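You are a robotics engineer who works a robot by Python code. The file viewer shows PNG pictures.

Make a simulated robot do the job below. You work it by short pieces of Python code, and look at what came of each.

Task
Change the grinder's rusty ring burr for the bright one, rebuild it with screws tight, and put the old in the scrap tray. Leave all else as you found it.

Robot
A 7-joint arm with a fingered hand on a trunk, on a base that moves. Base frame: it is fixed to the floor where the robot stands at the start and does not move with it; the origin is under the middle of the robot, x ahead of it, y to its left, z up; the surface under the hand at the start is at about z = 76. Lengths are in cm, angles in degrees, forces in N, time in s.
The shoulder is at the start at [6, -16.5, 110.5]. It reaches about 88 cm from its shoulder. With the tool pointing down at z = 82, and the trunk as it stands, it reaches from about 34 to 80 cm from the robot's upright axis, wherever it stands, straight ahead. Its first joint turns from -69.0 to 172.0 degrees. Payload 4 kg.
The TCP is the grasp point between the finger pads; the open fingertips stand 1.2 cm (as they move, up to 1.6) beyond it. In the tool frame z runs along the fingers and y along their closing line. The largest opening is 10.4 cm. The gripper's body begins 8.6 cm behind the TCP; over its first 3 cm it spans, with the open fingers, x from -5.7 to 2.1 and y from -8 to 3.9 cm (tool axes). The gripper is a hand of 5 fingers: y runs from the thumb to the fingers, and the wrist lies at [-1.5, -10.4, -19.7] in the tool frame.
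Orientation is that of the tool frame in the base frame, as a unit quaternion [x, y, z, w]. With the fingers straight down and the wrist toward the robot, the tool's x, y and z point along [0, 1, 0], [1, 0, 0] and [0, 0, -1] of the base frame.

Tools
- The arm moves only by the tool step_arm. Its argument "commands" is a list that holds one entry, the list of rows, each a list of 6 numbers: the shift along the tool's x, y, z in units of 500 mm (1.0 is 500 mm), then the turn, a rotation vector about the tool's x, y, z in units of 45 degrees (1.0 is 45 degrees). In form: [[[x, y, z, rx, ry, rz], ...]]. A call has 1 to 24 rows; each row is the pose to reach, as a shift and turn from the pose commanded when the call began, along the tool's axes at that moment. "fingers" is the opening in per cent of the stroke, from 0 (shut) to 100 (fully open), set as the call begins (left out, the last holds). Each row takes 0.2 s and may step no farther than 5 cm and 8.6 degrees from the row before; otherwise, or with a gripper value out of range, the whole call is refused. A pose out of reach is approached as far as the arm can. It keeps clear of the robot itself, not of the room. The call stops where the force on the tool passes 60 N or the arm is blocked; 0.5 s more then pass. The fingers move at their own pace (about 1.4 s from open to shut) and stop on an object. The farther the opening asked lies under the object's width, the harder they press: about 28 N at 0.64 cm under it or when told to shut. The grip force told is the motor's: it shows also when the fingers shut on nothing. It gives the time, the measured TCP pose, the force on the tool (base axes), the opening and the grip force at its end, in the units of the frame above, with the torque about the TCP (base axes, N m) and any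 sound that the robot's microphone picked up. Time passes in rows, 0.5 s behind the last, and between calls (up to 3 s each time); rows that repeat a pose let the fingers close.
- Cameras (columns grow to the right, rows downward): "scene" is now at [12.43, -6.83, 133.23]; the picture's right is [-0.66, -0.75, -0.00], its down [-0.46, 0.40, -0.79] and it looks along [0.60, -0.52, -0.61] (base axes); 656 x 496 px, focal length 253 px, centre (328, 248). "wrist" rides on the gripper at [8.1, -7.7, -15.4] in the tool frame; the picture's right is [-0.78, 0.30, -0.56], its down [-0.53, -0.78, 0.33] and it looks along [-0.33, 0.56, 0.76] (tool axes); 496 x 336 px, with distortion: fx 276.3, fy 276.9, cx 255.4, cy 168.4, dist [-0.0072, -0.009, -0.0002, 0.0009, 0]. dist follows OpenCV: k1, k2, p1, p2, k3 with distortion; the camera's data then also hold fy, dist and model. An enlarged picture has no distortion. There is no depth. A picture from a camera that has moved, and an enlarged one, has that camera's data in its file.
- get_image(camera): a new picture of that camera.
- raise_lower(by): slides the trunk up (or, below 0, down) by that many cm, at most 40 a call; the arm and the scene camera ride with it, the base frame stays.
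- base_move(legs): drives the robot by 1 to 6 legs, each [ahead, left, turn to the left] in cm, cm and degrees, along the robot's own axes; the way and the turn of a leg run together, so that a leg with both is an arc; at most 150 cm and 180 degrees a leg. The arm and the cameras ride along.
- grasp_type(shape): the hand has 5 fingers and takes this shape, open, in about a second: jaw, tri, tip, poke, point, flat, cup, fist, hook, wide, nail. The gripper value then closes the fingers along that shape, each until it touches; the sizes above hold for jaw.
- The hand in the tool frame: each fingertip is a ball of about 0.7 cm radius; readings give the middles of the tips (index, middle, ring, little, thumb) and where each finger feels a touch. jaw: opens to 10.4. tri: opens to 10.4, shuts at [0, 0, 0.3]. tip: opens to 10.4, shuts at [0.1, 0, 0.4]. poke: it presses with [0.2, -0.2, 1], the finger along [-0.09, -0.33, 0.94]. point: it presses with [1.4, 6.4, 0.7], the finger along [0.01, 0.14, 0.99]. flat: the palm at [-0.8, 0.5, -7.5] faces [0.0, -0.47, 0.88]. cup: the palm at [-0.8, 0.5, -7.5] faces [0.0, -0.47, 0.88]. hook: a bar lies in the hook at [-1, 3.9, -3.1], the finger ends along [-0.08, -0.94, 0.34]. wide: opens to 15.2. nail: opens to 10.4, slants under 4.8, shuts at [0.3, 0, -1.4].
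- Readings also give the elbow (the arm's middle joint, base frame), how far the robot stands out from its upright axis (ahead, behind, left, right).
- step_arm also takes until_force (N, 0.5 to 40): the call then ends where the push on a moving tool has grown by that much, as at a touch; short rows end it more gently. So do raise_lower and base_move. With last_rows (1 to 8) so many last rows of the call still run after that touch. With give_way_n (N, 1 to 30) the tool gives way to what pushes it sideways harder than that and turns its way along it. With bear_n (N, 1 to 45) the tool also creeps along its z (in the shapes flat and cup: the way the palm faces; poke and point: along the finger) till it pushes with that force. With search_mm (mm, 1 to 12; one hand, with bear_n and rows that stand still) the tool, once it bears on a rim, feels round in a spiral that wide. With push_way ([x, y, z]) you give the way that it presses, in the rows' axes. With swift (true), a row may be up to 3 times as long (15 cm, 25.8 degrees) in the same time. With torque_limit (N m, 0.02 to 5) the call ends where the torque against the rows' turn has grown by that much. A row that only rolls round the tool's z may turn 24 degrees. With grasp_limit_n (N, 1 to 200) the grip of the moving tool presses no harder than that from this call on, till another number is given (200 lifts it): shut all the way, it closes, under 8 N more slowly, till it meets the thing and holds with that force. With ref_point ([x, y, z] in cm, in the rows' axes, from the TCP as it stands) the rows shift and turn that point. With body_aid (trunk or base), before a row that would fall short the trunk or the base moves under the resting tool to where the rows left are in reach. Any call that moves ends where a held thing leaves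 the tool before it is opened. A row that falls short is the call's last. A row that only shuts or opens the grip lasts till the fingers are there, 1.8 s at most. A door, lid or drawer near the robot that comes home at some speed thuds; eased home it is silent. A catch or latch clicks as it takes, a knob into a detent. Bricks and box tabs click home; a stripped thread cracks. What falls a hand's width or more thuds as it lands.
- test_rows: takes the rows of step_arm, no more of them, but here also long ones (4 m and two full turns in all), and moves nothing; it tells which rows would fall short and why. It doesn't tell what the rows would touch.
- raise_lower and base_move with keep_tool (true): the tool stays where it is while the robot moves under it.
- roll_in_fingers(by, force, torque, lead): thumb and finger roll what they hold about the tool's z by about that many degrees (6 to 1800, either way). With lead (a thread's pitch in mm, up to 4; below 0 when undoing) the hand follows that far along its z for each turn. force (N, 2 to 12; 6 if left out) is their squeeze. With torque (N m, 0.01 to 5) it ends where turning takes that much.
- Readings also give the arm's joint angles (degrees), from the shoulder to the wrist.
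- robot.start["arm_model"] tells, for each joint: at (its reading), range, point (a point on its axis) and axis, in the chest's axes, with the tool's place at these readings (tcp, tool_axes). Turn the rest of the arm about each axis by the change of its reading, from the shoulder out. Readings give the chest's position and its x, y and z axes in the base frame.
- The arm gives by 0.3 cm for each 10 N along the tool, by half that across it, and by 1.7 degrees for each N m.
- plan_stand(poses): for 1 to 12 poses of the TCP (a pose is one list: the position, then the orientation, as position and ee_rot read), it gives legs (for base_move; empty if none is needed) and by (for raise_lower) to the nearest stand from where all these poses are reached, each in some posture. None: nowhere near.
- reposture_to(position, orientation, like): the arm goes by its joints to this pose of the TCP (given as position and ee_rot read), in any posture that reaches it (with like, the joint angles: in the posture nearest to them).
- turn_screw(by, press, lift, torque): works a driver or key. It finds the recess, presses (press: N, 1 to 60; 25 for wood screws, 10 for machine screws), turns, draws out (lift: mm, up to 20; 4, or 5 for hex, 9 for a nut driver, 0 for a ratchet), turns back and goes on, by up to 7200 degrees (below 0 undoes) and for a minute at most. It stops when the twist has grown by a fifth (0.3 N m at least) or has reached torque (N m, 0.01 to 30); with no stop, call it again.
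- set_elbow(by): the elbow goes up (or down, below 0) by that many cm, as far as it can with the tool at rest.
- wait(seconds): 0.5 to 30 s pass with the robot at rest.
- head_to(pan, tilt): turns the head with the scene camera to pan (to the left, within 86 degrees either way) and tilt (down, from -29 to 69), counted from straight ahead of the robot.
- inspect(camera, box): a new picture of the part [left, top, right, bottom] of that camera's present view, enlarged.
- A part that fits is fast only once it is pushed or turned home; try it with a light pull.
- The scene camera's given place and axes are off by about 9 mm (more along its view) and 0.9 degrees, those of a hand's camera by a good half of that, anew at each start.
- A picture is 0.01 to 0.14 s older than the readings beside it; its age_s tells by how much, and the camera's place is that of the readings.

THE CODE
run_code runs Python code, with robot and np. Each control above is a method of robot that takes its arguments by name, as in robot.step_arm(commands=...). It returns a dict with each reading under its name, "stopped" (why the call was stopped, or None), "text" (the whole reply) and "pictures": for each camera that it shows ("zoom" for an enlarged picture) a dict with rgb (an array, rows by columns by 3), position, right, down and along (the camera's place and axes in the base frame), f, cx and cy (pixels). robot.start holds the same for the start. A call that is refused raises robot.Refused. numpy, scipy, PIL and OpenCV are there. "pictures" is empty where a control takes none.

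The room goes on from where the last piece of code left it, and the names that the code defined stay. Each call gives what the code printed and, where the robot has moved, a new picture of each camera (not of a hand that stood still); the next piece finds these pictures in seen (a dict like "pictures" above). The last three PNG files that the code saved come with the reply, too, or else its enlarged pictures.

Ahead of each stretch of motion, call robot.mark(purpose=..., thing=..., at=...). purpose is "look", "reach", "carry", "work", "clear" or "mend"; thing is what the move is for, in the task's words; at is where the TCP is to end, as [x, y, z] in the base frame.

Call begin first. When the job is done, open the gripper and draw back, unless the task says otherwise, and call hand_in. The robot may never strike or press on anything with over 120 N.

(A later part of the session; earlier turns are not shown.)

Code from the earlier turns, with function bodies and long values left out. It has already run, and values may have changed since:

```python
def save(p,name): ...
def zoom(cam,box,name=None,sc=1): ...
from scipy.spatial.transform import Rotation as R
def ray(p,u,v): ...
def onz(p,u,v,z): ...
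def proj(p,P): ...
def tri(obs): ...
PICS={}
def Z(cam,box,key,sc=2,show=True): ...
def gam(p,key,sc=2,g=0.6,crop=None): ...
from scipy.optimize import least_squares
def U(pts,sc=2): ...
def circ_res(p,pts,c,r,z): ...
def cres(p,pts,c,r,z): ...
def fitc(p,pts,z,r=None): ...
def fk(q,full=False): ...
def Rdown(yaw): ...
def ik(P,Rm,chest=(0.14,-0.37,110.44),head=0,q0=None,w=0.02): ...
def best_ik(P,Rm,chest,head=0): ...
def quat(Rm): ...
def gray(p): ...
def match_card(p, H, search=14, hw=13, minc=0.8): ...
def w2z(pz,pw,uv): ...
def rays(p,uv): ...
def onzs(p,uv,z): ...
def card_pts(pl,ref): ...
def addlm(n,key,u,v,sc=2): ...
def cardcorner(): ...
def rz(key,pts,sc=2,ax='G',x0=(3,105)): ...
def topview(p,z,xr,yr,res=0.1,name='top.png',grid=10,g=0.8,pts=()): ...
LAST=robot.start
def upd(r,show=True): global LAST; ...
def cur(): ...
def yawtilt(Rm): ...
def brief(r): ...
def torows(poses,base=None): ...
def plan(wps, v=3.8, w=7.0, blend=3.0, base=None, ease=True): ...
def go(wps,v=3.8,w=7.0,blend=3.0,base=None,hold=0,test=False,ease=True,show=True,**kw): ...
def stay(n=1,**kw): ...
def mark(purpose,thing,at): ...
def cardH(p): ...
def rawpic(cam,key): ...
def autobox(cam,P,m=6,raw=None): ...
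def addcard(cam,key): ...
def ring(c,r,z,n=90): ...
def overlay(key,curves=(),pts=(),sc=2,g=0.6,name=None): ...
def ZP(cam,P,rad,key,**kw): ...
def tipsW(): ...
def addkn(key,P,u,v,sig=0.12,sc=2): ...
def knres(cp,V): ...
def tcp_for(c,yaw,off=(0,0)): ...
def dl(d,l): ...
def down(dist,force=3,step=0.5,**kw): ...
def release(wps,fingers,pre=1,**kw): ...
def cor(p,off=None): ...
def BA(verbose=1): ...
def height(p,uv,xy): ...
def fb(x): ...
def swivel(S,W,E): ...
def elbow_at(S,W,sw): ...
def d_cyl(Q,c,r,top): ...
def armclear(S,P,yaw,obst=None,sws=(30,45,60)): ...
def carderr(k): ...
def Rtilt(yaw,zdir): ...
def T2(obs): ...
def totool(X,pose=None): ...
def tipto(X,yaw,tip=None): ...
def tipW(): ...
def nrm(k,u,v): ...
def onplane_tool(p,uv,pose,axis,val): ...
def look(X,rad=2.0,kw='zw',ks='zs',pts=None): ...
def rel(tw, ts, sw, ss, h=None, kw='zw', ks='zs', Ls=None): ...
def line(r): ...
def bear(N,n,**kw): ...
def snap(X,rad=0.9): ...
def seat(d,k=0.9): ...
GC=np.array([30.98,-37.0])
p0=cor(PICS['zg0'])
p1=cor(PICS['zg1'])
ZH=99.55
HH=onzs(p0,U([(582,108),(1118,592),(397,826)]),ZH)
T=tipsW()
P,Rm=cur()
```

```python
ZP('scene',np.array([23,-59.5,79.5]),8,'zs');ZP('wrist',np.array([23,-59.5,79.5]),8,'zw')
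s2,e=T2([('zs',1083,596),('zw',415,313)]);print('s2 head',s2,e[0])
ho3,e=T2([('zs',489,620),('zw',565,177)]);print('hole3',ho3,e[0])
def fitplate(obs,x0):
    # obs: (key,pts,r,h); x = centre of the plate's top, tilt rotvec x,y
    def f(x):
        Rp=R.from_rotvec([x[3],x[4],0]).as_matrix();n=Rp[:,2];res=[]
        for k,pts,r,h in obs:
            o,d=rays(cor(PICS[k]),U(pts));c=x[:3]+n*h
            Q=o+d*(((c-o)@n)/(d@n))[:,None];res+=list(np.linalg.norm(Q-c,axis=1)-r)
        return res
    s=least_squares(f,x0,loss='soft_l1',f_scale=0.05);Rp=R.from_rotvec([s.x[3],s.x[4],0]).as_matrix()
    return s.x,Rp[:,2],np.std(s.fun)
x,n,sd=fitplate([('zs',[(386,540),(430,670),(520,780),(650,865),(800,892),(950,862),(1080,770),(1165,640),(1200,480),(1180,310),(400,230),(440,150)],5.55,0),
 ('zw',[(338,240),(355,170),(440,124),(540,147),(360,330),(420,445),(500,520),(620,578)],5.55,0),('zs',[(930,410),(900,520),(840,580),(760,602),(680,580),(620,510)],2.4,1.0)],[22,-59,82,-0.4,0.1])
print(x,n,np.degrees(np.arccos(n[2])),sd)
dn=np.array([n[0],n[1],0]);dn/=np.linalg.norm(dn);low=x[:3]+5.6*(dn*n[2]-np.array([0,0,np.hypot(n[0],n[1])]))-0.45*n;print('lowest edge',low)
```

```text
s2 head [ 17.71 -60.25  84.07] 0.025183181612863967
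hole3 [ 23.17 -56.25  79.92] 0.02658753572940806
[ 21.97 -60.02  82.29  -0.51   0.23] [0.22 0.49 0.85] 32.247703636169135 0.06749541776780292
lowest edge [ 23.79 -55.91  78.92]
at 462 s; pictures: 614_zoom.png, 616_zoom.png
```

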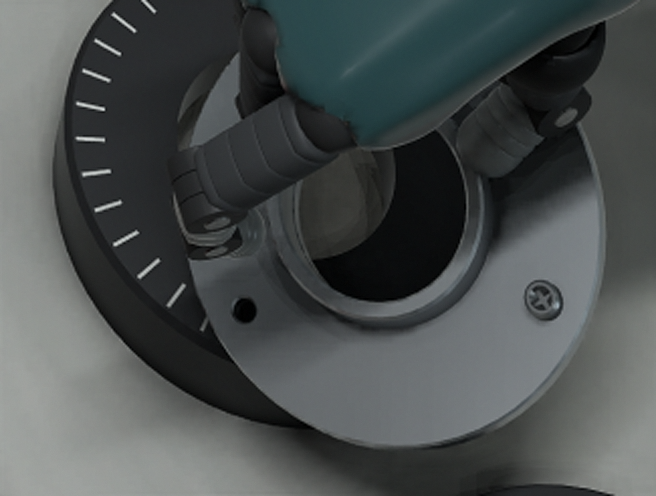

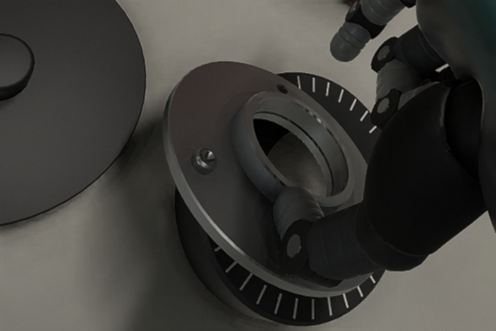

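```python
P,Rm=cur()
D=np.array([0.15,1.1,0])
mark('mend','burr plate caught on the thumb nail',P+D-[0,0,4.5])
zs_=[0.4,1.0,1.6,2.2,2.8,3.3,3.7,4.0,4.25,4.5,4.75,5.0]
ps=[(P+D*min(1,z/3.5)-[0,0,z],Rm) for z in zs_]
upd(robot.step_arm(commands=[torows(ps)],until_force=5))
ZP('scene',np.array([23,-59.5,79.5]),8,'zs');overlay('zs')
ZP('wrist',np.array([23,-59.5,79.5]),8,'zw');overlay('zw')
```

```text
t 464.6 P [22.43, -57.39, 80.66] yaw/tilt (np.float64(65.04), array([-0.04,  0.36])) F [0.5, 0.0, 0.1] T [-0.02, 0.02, 0.04] w 6.14 ff 0.0 stop stopped in row 9: the force on the tool changed by as much as was asked; the commanded pose now lies on the row's line, as far along as the tool got
   tips [[0.01, 3.69, -0.4], [-0.95, -0.38, -4.76], [-2.54, -0.81, -5.55], [-3.63, -0.87, -6.16], [-0.07, -3.9, -0.41]] q [-15.6, 44.7, 8.7, 58.9, 94.2, -70.5, -113.6] elb [-2.6, -51.51, 117.34] chest [-4.59, -11.57, 140.93]
    {"joints allow a turn about the tool's z of": [150.0, -90.0], 'stopped in row 9': "the force on the tool changed by as much as was asked; the commanded pose now lies on the row's line, as far along as the tool got"}
at 465 s; pictures: scene, wrist, zs.png, zw.png
```

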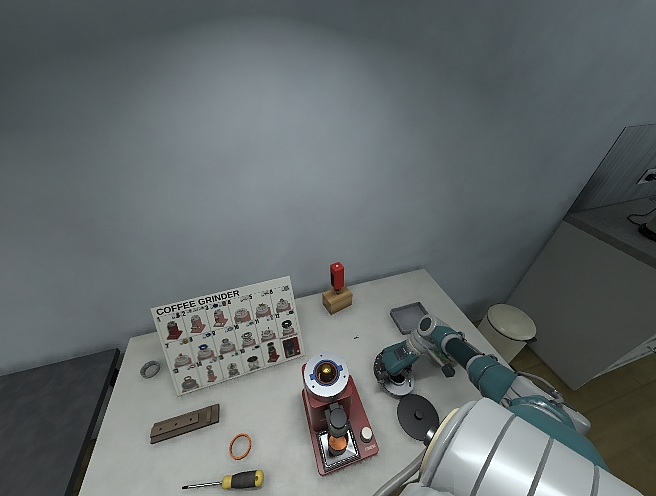

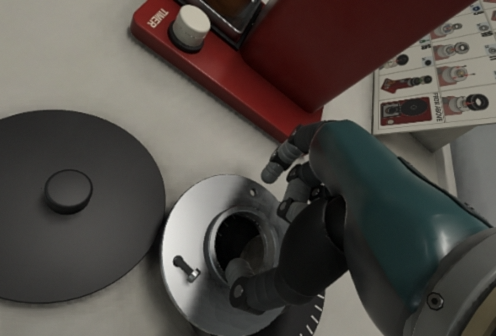

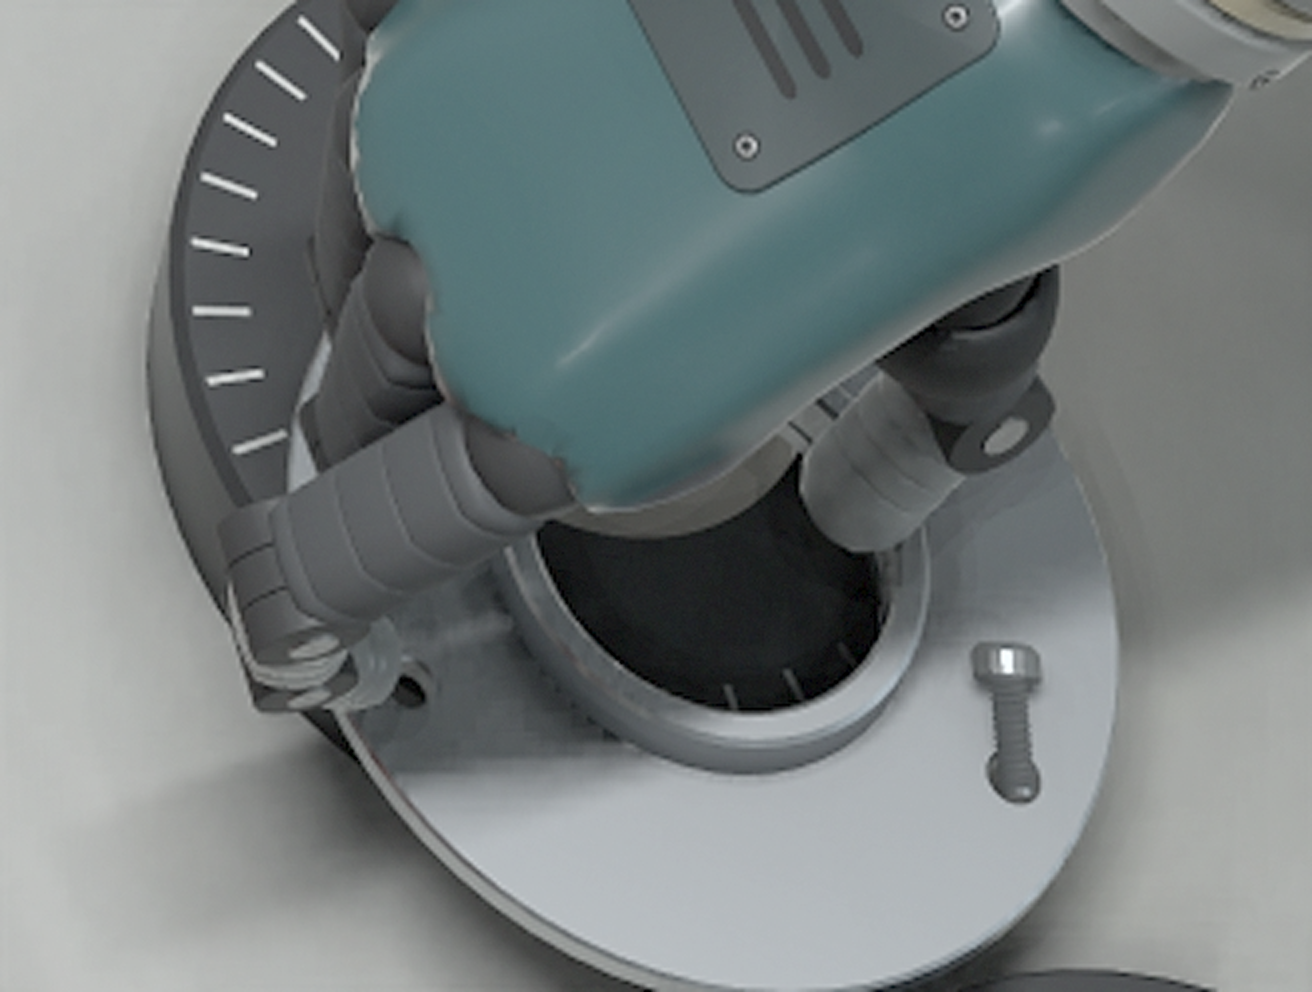

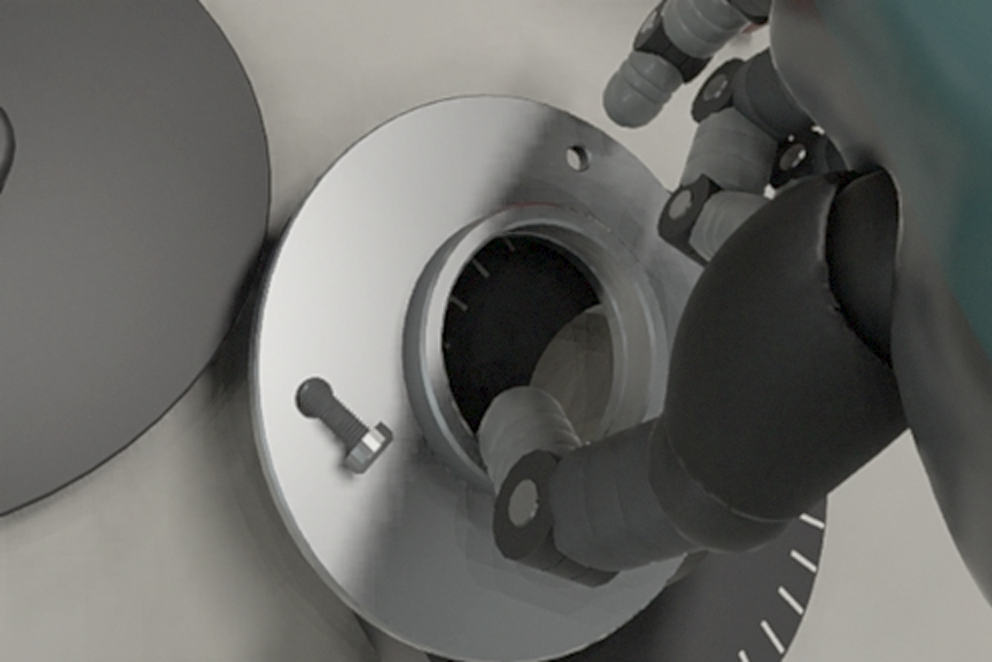

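```python
P,Rm=cur()
mark('clear','burr plate',P+[0,0,9])
upd(robot.step_arm(commands=[torows([(P+[0,0,z],Rm) for z in (0.4,1.2,2.8,5.2,7.6,9)])]))
ZP('scene',np.array([23,-59.5,79.5]),8,'zs');overlay('zs')
ZP('wrist',np.array([23,-59.5,79.5]),8,'zw');overlay('zw')
```

```text
t 466.9 P [22.44, -57.38, 89.49] yaw/tilt (np.float64(65.18), array([0.07, 0.34])) F [0.2, -0.7, -0.7] T [-0.01, -0.01, -0.01] w 6.13 ff 0.0 stop None
   tips [[0.01, 3.69, -0.4], [-0.95, -0.38, -4.76], [-2.54, -0.81, -5.55], [-3.63, -0.87, -6.16], [-0.02, -3.88, -0.46]] q [-29.4, 50.3, 19.4, 78.1, 97.3, -72.6, -101.3] elb [-7.42, -54.11, 121.73] chest [-4.61, -11.6, 140.94]
    {"joints allow a turn about the tool's z of": [340.0, -110.0]}
at 467 s; pictures: scene, wrist, zs.png, zw.png
```

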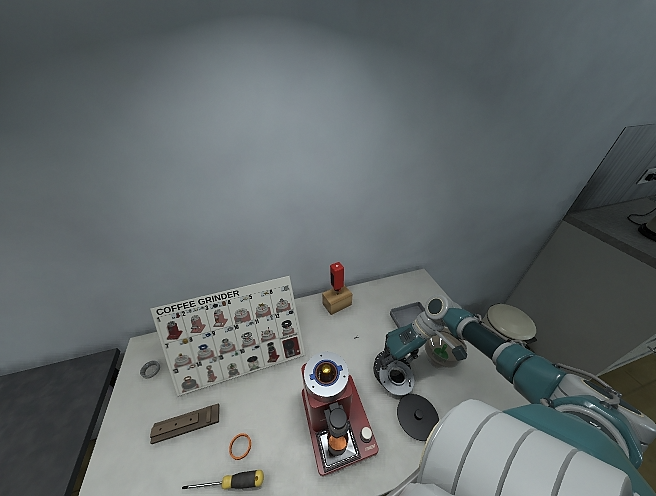

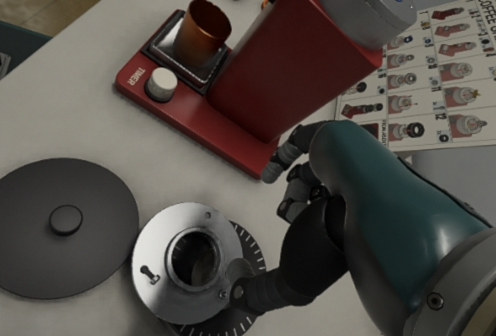

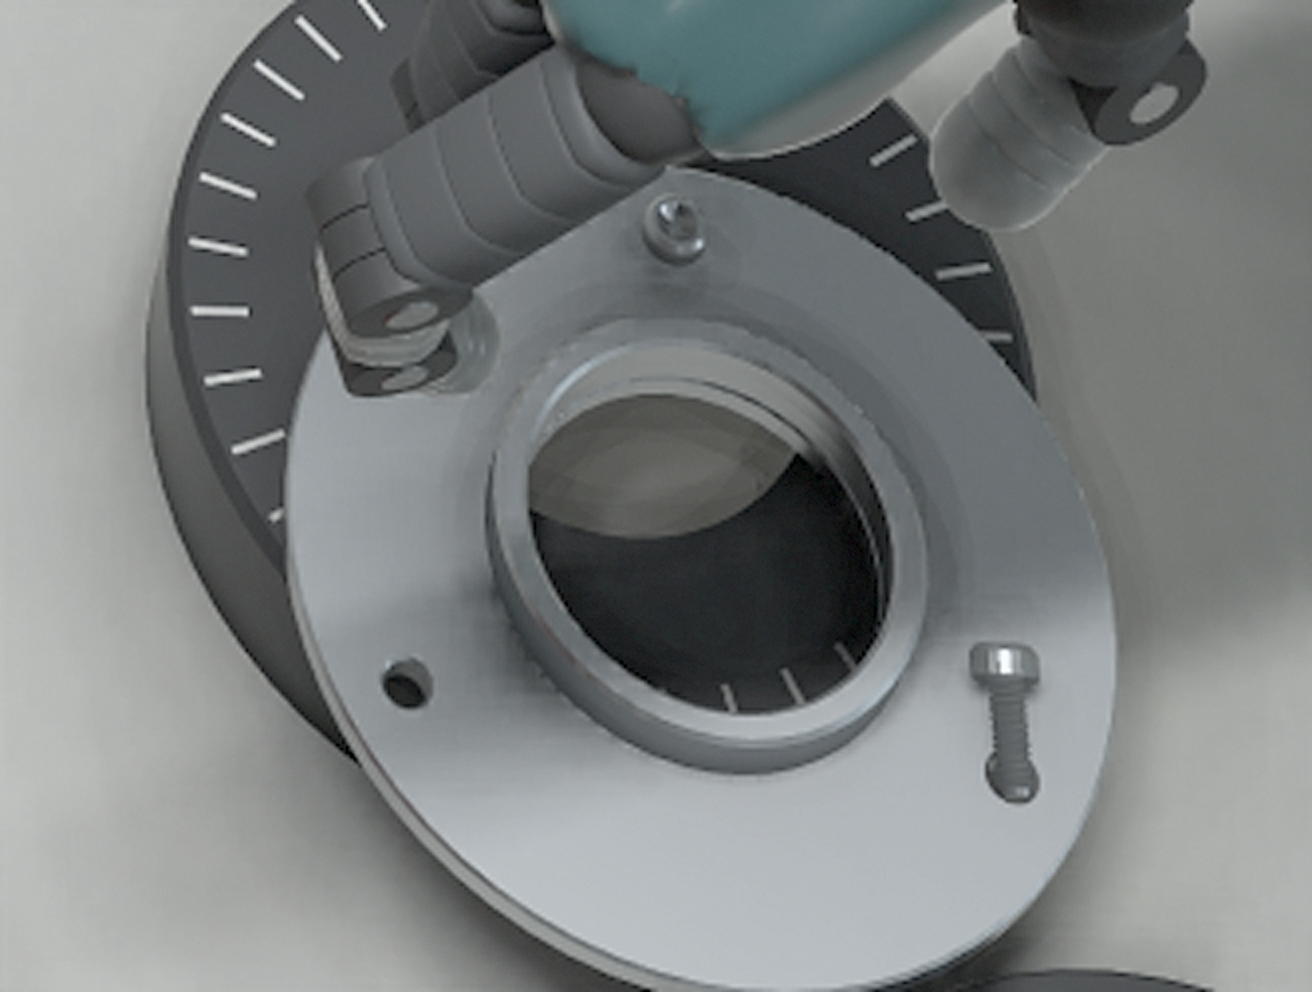

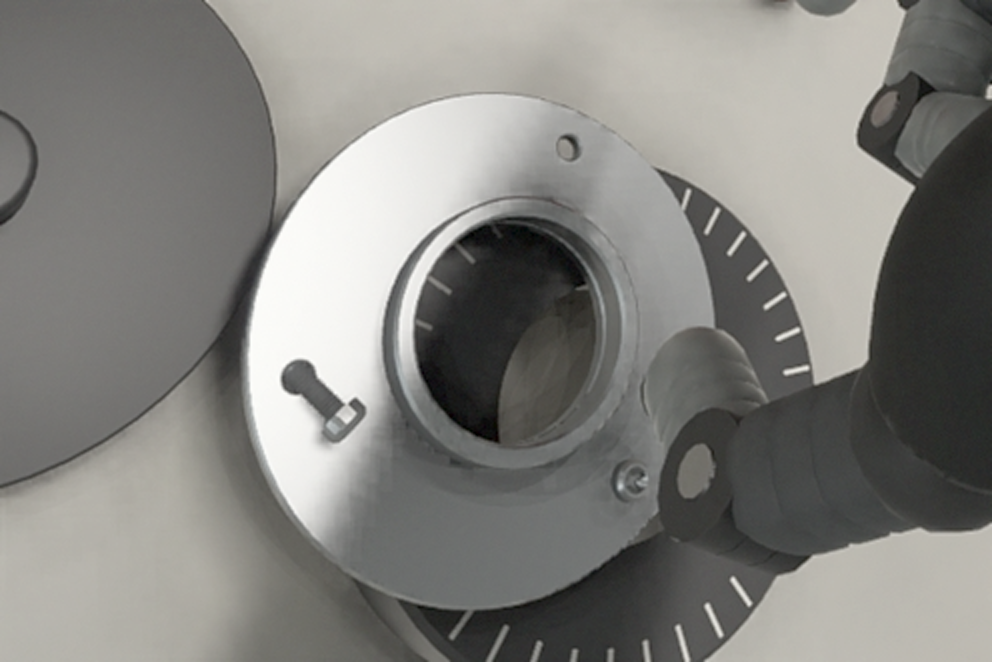

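```python
PICS['pk_s']=PICS['zs'];PICS['pk_w']=PICS['zw']
x,n,sd=fitplate([('zs',[(288,500),(310,370),(305,630),(370,770),(480,885),(620,960),(780,988),(930,962),(1050,870),(1105,730),(1112,600),(1070,460),(990,345),(880,250),(760,188)],5.55,0),
 ('zw',[(250,340),(272,240),(350,138),(490,93),(620,135),(695,225),(714,310),(270,450),(340,555),(470,609),(580,583)],5.55,0)],[22,-59,79.4,0,0])
print(x,n,sd);PLP=x[:3].copy()
for nm,a,b in (('hole3',(408,683),(568,147)),('s1',(676,220),(636,481)),('hole2',(1012,776),(298,377)),('s2head',(1005,660),(345,421))):
    X,e=T2([('zs',*a),('zw',*b)]);print(nm,X,round(e[0],2),np.degrees(np.arctan2(X[1]-x[1],X[0]-x[0])))
AX=np.array([30.87,-36.9])
Pt=tcp_for([*AX,102.6],66.5,(0.1,0))
w=[([24,-52,101],66),([28,-43,105],66.5),(Pt+[0,0,1.5],66.5),(Pt,66.5)]
r=go(w,test=True,v=3.8,blend=3)
if 'every row' in r['text']:
    mark('reach','rusty ring burr',Pt)
    upd(robot.grasp_type(shape='tip'),False)
    go(w,v=3.8,blend=3,fingers=54)
    T=tipsW();print(T[[0,4]])
    for c,k in (('wrist','zw'),('scene','zs')):
        ZP(c,np.array([*AX,100.4]),5,k);overlay(k,curves=[ring(AX,2.74,ZH),ring(AX,3.35,ZH)],pts=list(T[[0,4]]))
```

```text
[ 22.   -59.27  79.5   -0.03   0.03] [0.03 0.03 1.  ] 0.04302758030284536
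hole3 [ 23.5  -55.03  79.36] 0.04 70.42522145244908
s1 [ 25.   -62.73  79.78] 0.06 -49.04518134145521
hole2 [ 17.46 -60.16  79.5 ] 0.01 -168.89629840221272
s2head [ 18.32 -61.06  80.05] 0.02 -154.04098501982082
10 rows: every row is in reach
fingertips at the last pose, as now bent (base frame): [[32.5, -33.5, 103.0], [31.6, -37.7, 107.4], [32.9, -38.7, 108.2], [33.9, -39.2, 108.8], [29.4, -40.6, 103.1]]
t 470.4 P [31.03, -36.9, 102.65] yaw/tilt (np.float64(66.1), array([-0.05, -0.22])) F [-0.6, -1.2, 0.5] T [0.01, -0.01, -0.01] w 5.72 ff 0.2 stop None
   tips [[0.06, 3.5, 0.34], [-0.95, -0.41, -4.74], [-2.57, -0.7, -5.58], [-3.63, -0.76, -6.14], [-0.01, -3.58, 0.31]] q [-19.2, 62.3, 2.2, 117.6, 85.7, -60.8, -50.8] elb [-1.83, -57.67, 125.9] chest [-4.53, -11.6, 140.98]
    {"joints allow a turn about the tool's z of": [170.0, -170.0]}
[[ 32.39 -33.68 102.3 ]
 [ 29.59 -40.18 102.35]]
at 470 s; pictures: scene, wrist, zw.png, zs.png
```

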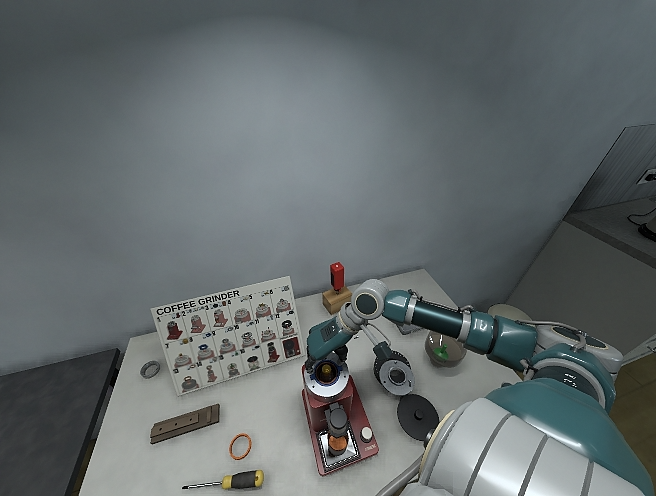

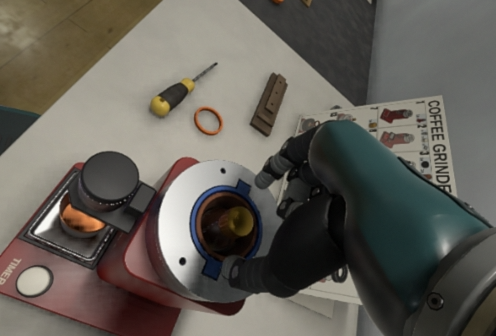

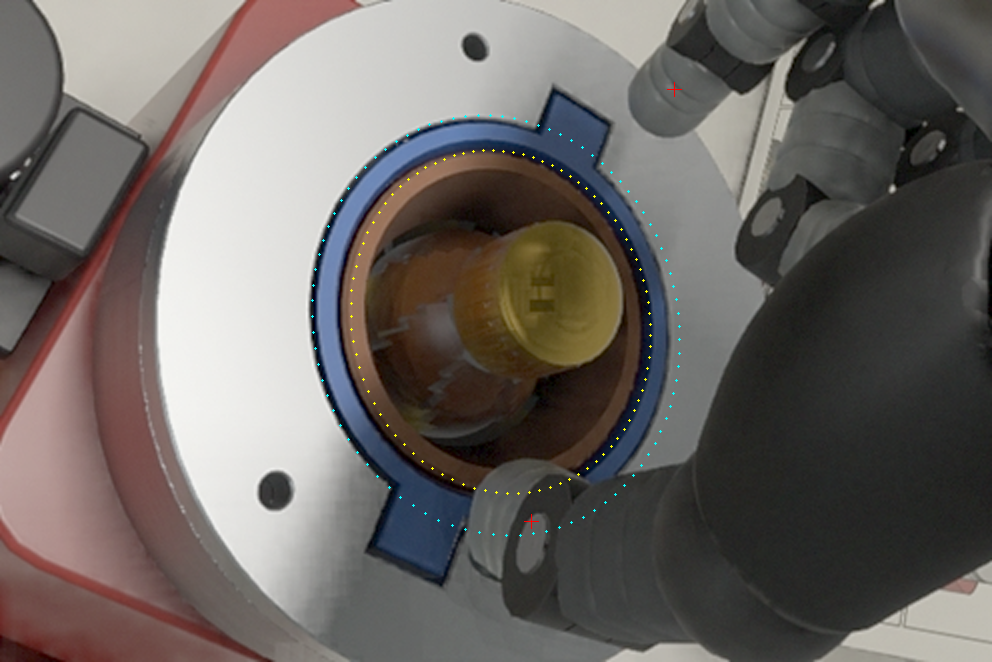

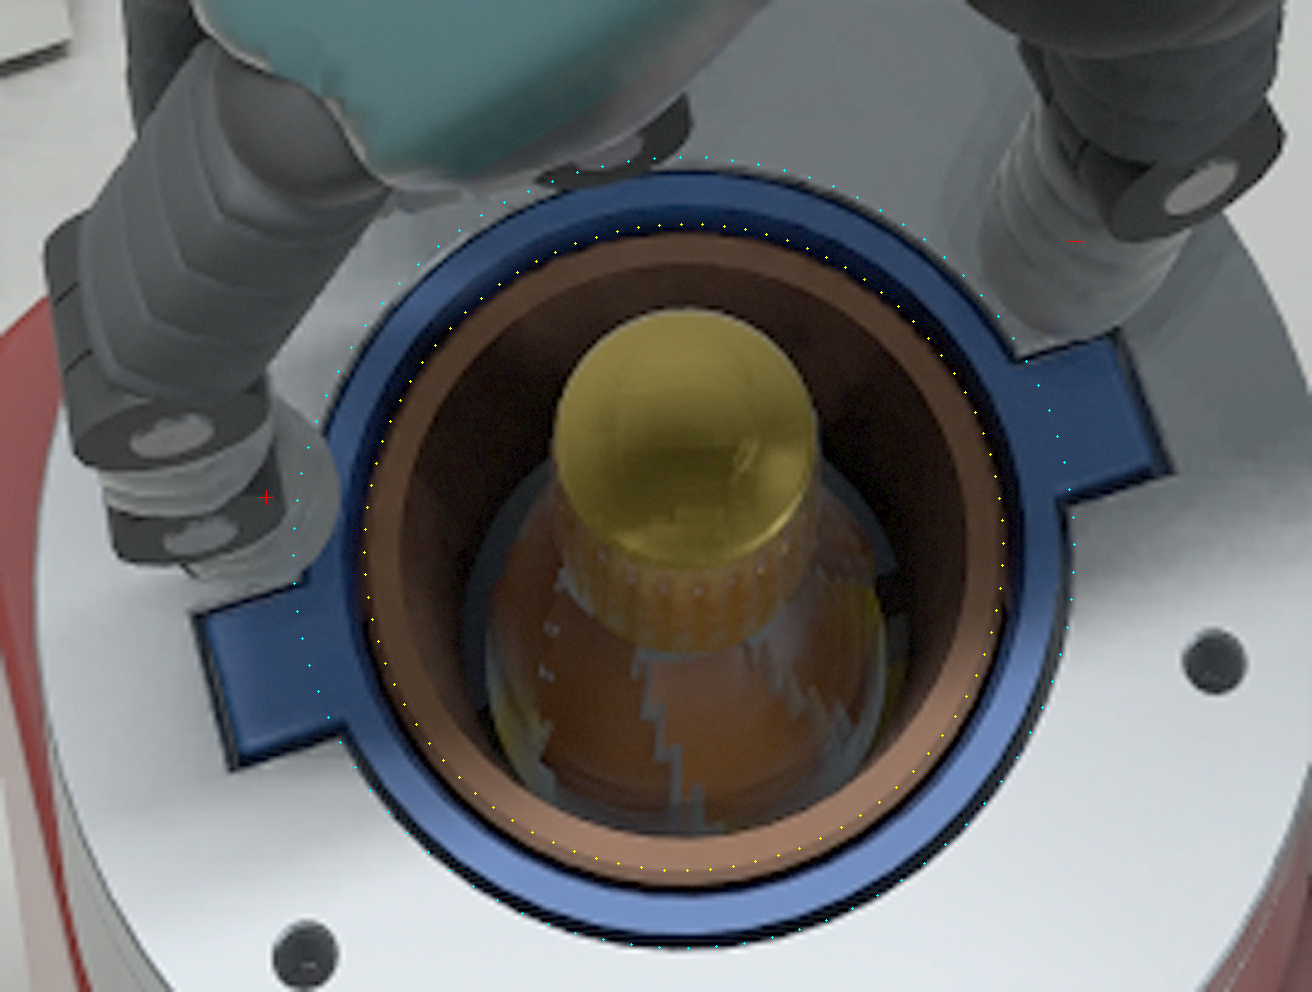

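```python
for nm,a,b in (('h2',(1215,661),(276,490)),('h3',(305,955),(474,46)),('tabL',(233,771),(554,86)),('tabR',(1173,472),(366,550))):
    X,e=T2([('zs',*a),('zw',*b)]);print(nm,X,round(e[0],2))
pw=cor(PICS['zw']);pc=cor(PICS['zs'])
bw=U([(342,300),(360,225),(415,168),(485,152),(560,172),(615,225),(641,310),(630,390),(600,445),(365,390),(410,455),(460,485)])
for z in (99.4,99.55): print('w',fitc(pw,bw,z),fitc(pc,U([(368,560),(685,232),(1003,555),(685,872)]),z))
```

```text
h2 [ 27.08 -39.58  99.68] 0.01
h3 [ 30.3  -32.33  99.48] 0.04
tabL [ 31.88 -32.79  99.45] 0.02
tabR [ 28.46 -40.4   99.67] 0.03
w (array([ 30.81, -36.84,   2.74]), np.float64(0.03675484789603096)) (array([ 30.88, -36.93,   2.72]), np.float64(0.007126212016221012))
w (array([ 30.73, -36.87,   2.72]), np.float64(0.03646980108131004)) (array([ 30.82, -36.88,   2.72]), np.float64(0.007109514895517639))
at 470 s; pictures: none, as the robot has not moved
```

```python
AX=np.array([30.79,-36.87])
P,Rm=cur();D=np.array([-0.17,0.06,0])
ps=[(P+D-[0,0,z],Rm) for z in (0.6,1.15,1.5,1.75,1.95,2.15,2.35,2.55)]
upd(robot.step_arm(commands=[torows(ps)],until_force=5))
T=tipsW();print(T[[0,4]],T[[0,4]].mean(0))
for c,k in (('wrist','zw'),('scene','zs')):
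    ZP(c,np.array([*AX,100.0]),4.6,k);overlay(k,pts=list(T[[0,4]]))
```

```text
t 472.4 P [30.89, -37.05, 100.77] yaw/tilt (np.float64(66.1), array([0.14, 0.09])) F [-0.7, -1.2, 2.3] T [0.05, -0.02, -0.03] w 5.7 ff 0.0 stop stopped in row 7: the force on the tool changed by as much as was asked; the commanded pose now lies on the row's line, as far along as the tool got
   tips [[0.06, 3.5, 0.34], [-0.95, -0.41, -4.74], [-2.57, -0.7, -5.58], [-3.63, -0.76, -6.14], [-0.01, -3.58, 0.31]] q [-19.4, 60.8, 0.6, 115.8, 84.7, -59.6, -53.0] elb [-1.98, -57.1, 124.58] chest [-4.53, -11.57, 140.98]
    {'touch': [[0.25, 3.78, 1.23], None, None, None, None], "joints allow a turn about the tool's z of": [170.0, -170.0], 'stopped in row 7': "the force on the tool changed by as much as was asked; the commanded pose now lies on the row's line, as far along as the tool got"}
[[ 32.25 -33.83 100.44]
 [ 29.45 -40.33 100.45]] [ 30.85 -37.08 100.44]
at 472 s; pictures: scene, wrist, zw.png, zs.png
```

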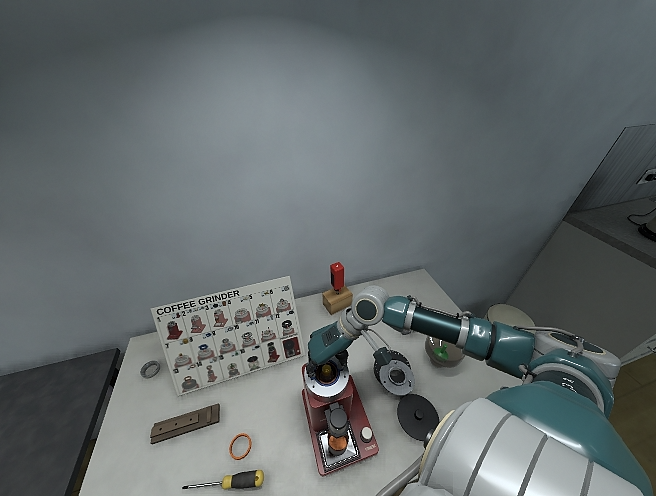

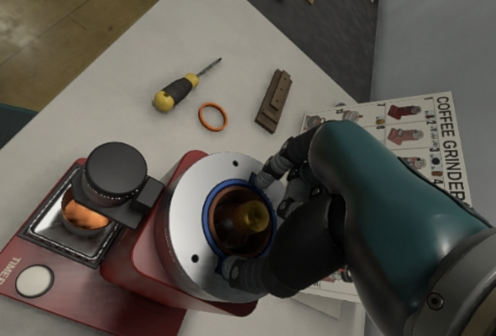

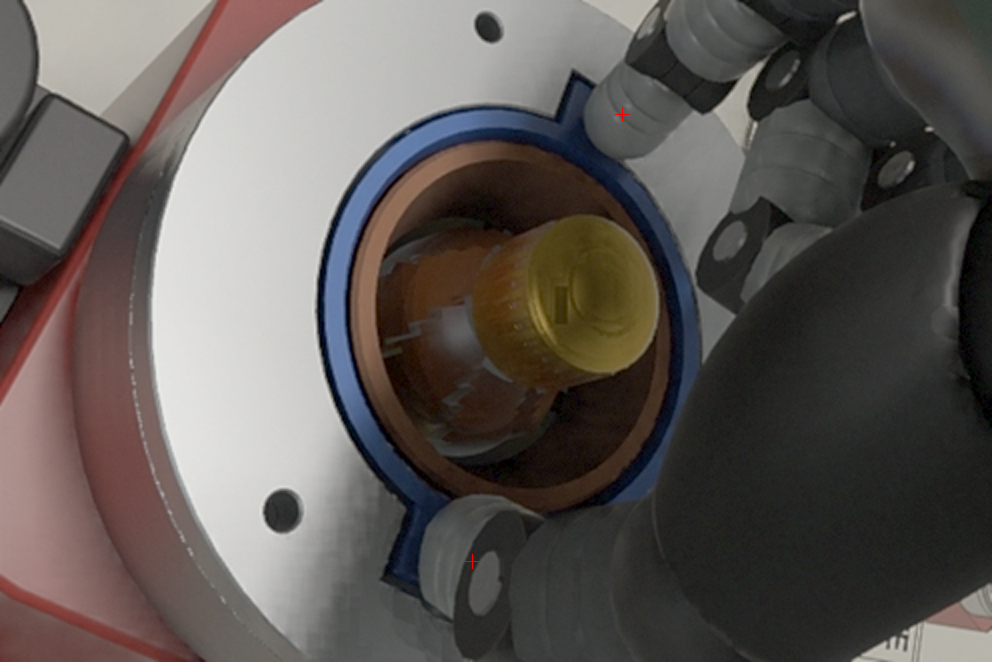

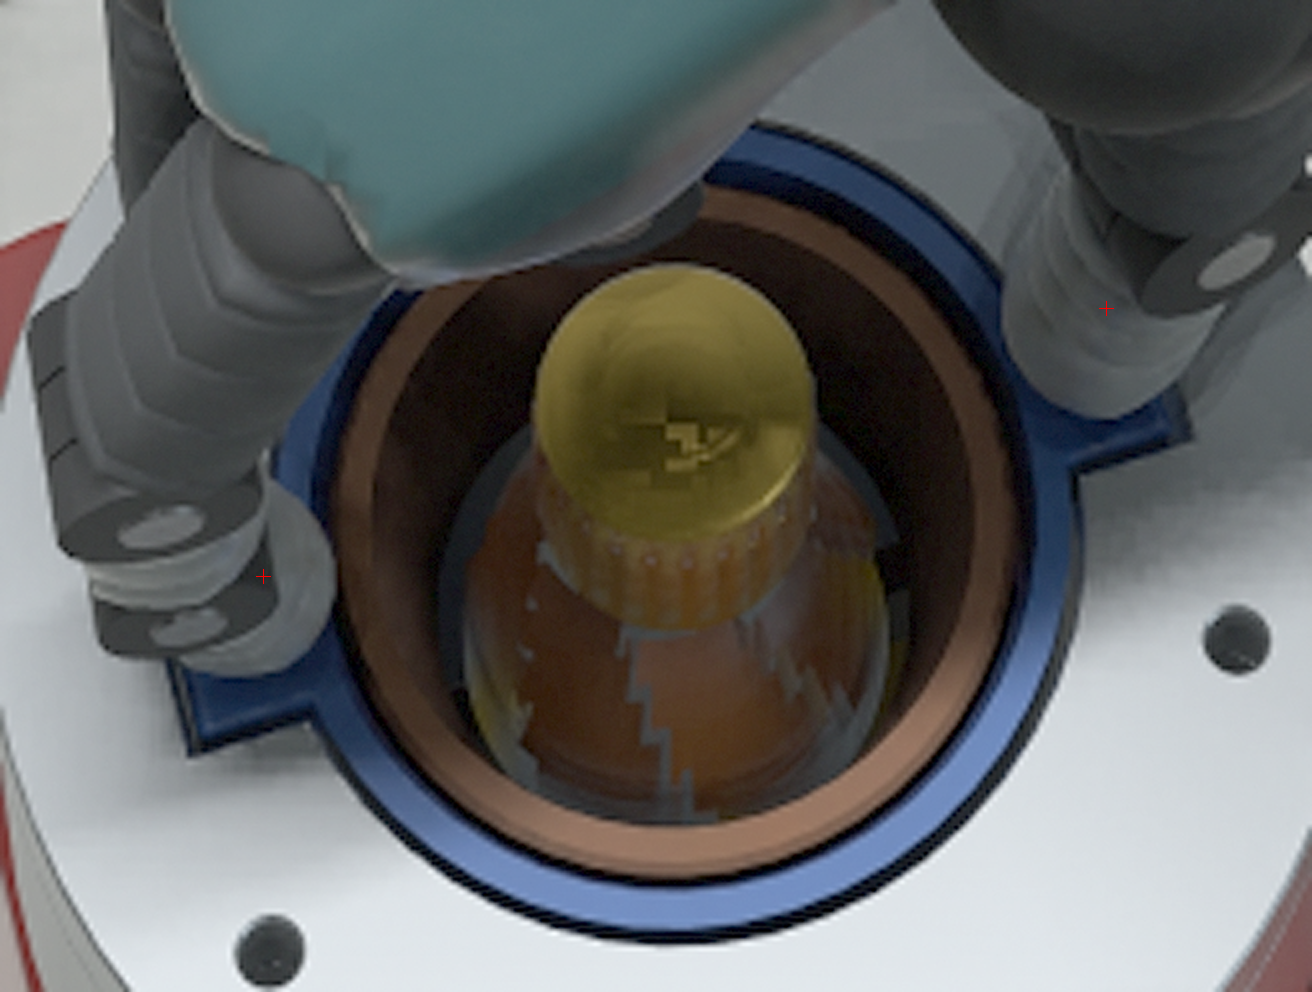

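```python
mark('work','pinch the rusty ring burr with the nails',cur()[0])
upd(robot.step_arm(commands=[[[0]*6]*3],bear_n=9))
upd(robot.step_arm(commands=[[[0]*6]*5],fingers=28,grasp_limit_n=7.5,bear_n=9))
T=tipsW();print(T[[0,4]],T[[0,4]].mean(0))
def touchW():
    P,Rm=cur();return [None if t is None else P+Rm@np.array(t) for t in LAST.get('touch',[None]*5)]
print([(t,np.linalg.norm(t[:2]-AX).round(2)) for t in touchW() if t is not None])
for c,k in (('wrist','zw'),('scene','zs')):
    ZP(c,np.array([*AX,100.0]),4.6,k);overlay(k,pts=list(T[[0,4]]))
```

```text
t 473.2 P [30.85, -37.02, 100.74] yaw/tilt (np.float64(66.1), array([ 0.34, -0.07])) F [-0.1, -0.5, 7.5] T [0.18, -0.04, 0.0] w 5.63 ff 0.1 stop None
   tips [[0.06, 3.5, 0.34], [-0.95, -0.41, -4.74], [-2.57, -0.7, -5.58], [-3.63, -0.76, -6.14], [-0.01, -3.58, 0.31]] q [-19.4, 60.7, 0.5, 115.8, 84.6, -59.4, -53.2] elb [-1.98, -57.1, 124.58] chest [-4.46, -11.45, 141.04]
    {'mean force': [0.31, -0.35, 5.47], 'touch': [[0.34, 3.78, 1.16], None, None, None, [0.35, -4.13, 1.18]], "joints allow a turn about the tool's z of": [170.0, -170.0]}
t 474.8 P [30.87, -36.92, 100.45] yaw/tilt (np.float64(66.1), array([0., 0.])) F [0.9, 1.4, 2.2] T [0.04, 0.0, 0.01] w 2.76 ff 2.9 stop None
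   tips [[-0.06, 1.59, 0.27], [-0.81, -0.45, -5.59], [-2.54, -0.64, -6.38], [-3.65, -0.67, -6.79], [0.03, -1.68, 0.18]] q [-19.4, 60.5, 0.2, 115.6, 84.3, -59.4, -53.2] elb [-2.4, -56.82, 124.46] chest [-4.47, -11.46, 141.05]
    {'mean force': [0.62, 1.45, 5.39], 'touch': [[0.05, 1.12, 0.31], None, None, None, [0.06, -1.07, 0.16]], "joints allow a turn about the tool's z of": [170.0, -170.0]}
[[ 31.57 -35.49 100.18]
 [ 30.16 -38.44 100.27]] [ 30.87 -36.97 100.22]
[(array([ 31.28, -35.88, 100.14]), np.float64(1.11)), (array([ 30.38, -37.87, 100.29]), np.float64(1.08))]
at 475 s; pictures: scene, wrist, zw.png, zs.png
```

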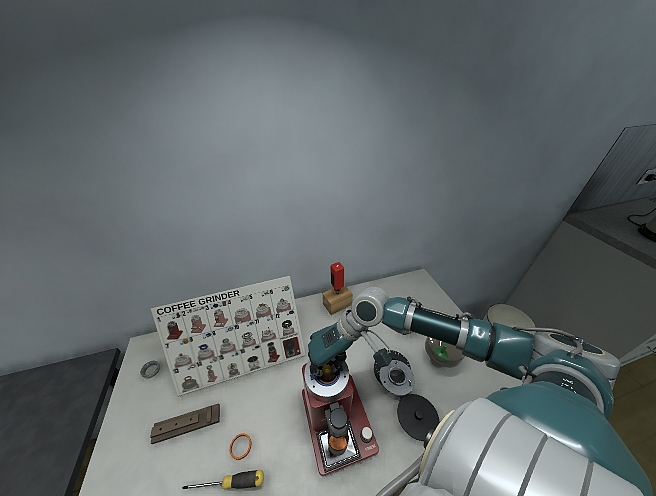

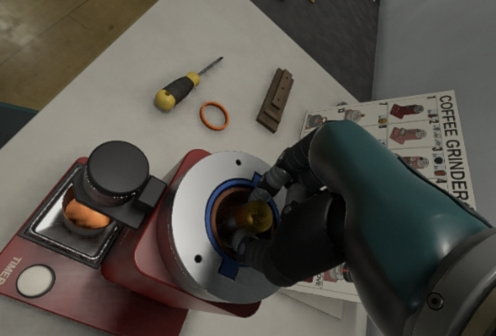

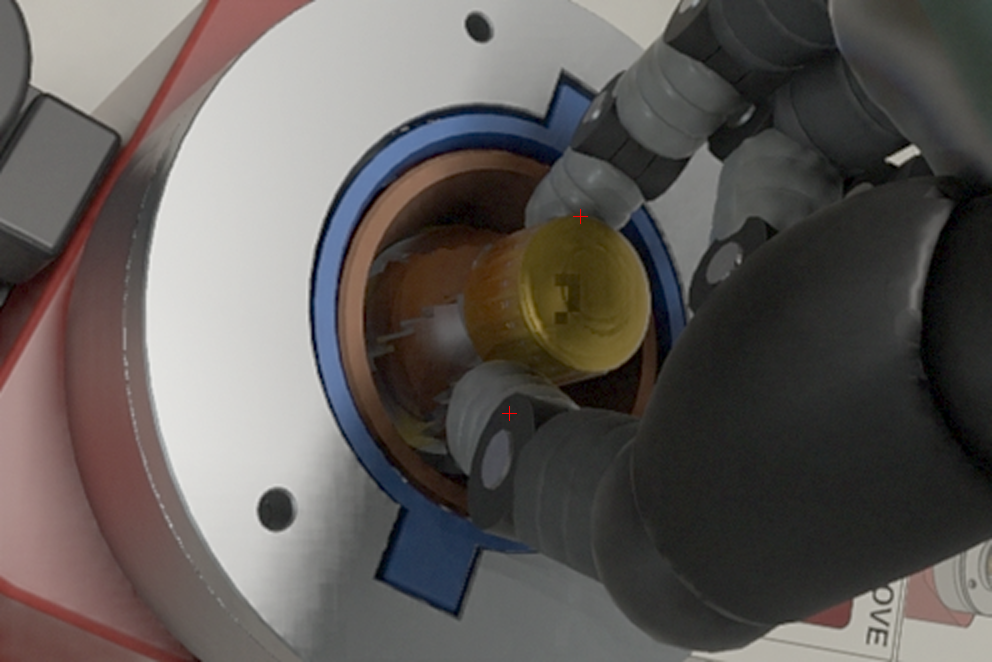

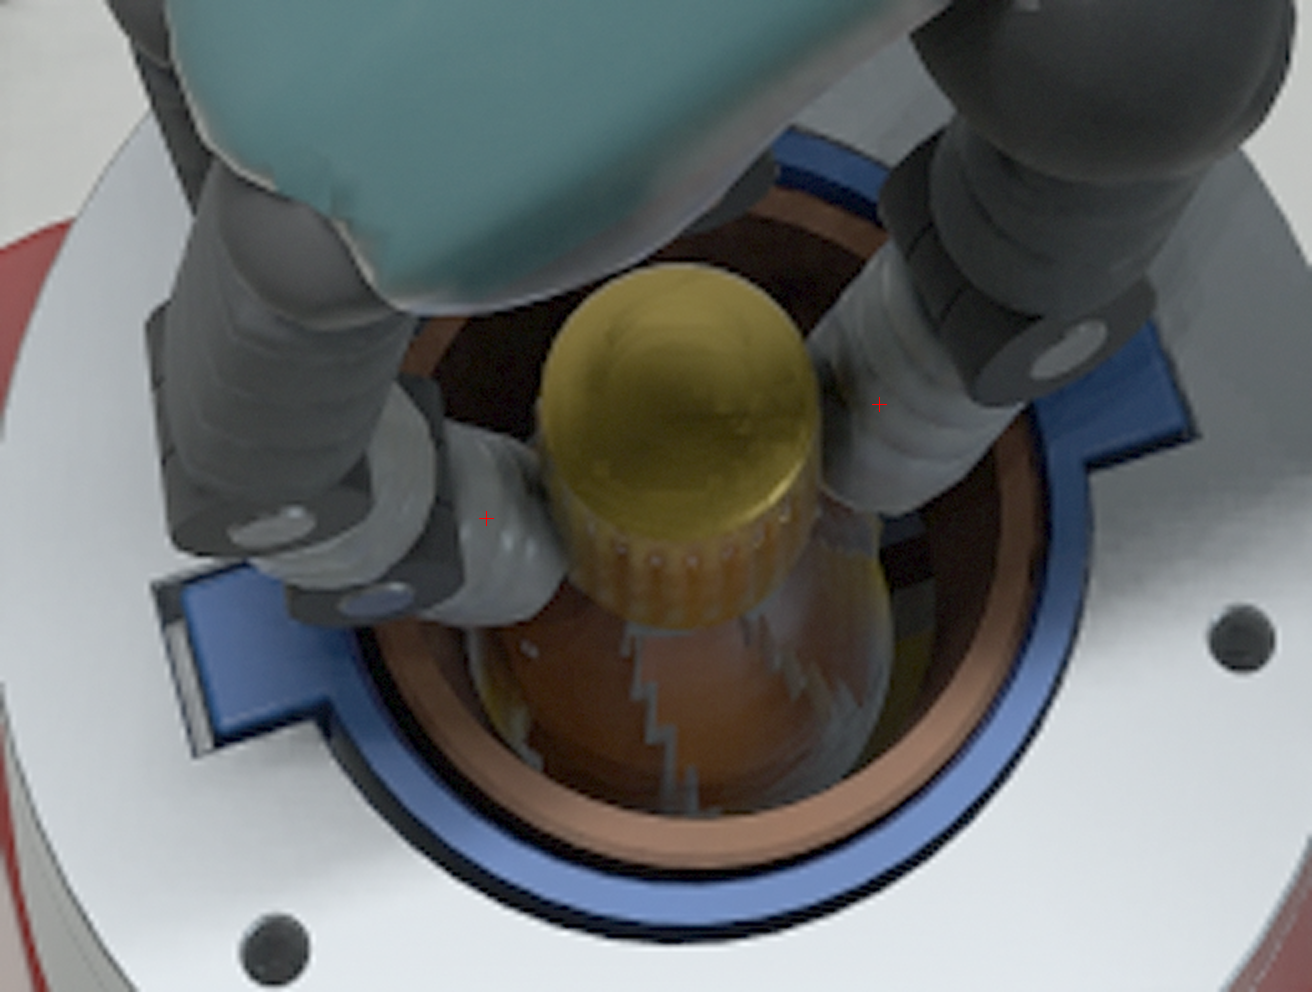

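```python
for nm,a,b in (('h2',(1241,638),(277,509)),('h3',(275,948),(479,27)),('tabL corner',(222,732),(564,73)),('tabR corner',(1180,432),(380,572))):
    X,e=T2([('zs',*a),('zw',*b)]);print(nm,X,round(e[0],2))
x,n,sd=fitplate([('zs',[(375,630),(440,735),(540,820),(685,855),(830,825),(950,730),(1020,600),(1034,480),(830,210),(420,335)],2.73,0),
 ('zw',[(340,305),(357,235),(410,175),(490,151),(545,163),(360,395),(410,465),(455,498),(657,370)],2.73,0)],[30.8,-36.9,99.6,0,0])
print('burr',x,n,np.degrees(np.arccos(n[2])),sd)
x,n,sd=fitplate([('zs',[(360,735),(450,835),(560,900),(685,922),(830,890),(960,800),(1050,660),(1086,510),(830,140)],3.21,0),
 ('zw',[(315,300),(335,215),(400,140),(490,113),(335,410),(390,490),(680,290),(660,235)],3.21,0)],[30.8,-36.9,99.6,0,0])
print('carrier',x,n,np.degrees(np.arccos(n[2])),sd)
ZP('scene',np.array([31.9,-34,99.7]),2.0,'zs2');overlay('zs2',g=0.5)
ZP('wrist',np.array([31.9,-34,99.7]),2.0,'zw2');overlay('zw2',g=0.5)
ZP('wrist',np.array([29.6,-39.6,99.7]),2.0,'zw3');overlay('zw3',g=0.5)
```

```text
h2 [ 27.14 -39.63  99.53] 0.0
h3 [ 30.35 -32.36  99.44] 0.02
tabL corner [ 31.79 -32.97  99.69] 0.03
tabR corner [ 28.66 -40.42  99.42] 0.02
burr [ 30.81 -37.05  99.41  -0.02   0.03] [0.03 0.02 1.  ] 2.007410547071609 0.03914497399850556
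carrier [ 30.85 -37.01  99.5   -0.     0.  ] [0. 0. 1.] 0.2030326528456329 0.027734783836740596
at 475 s; pictures: zs2.png, zw2.png, zw3.png
```

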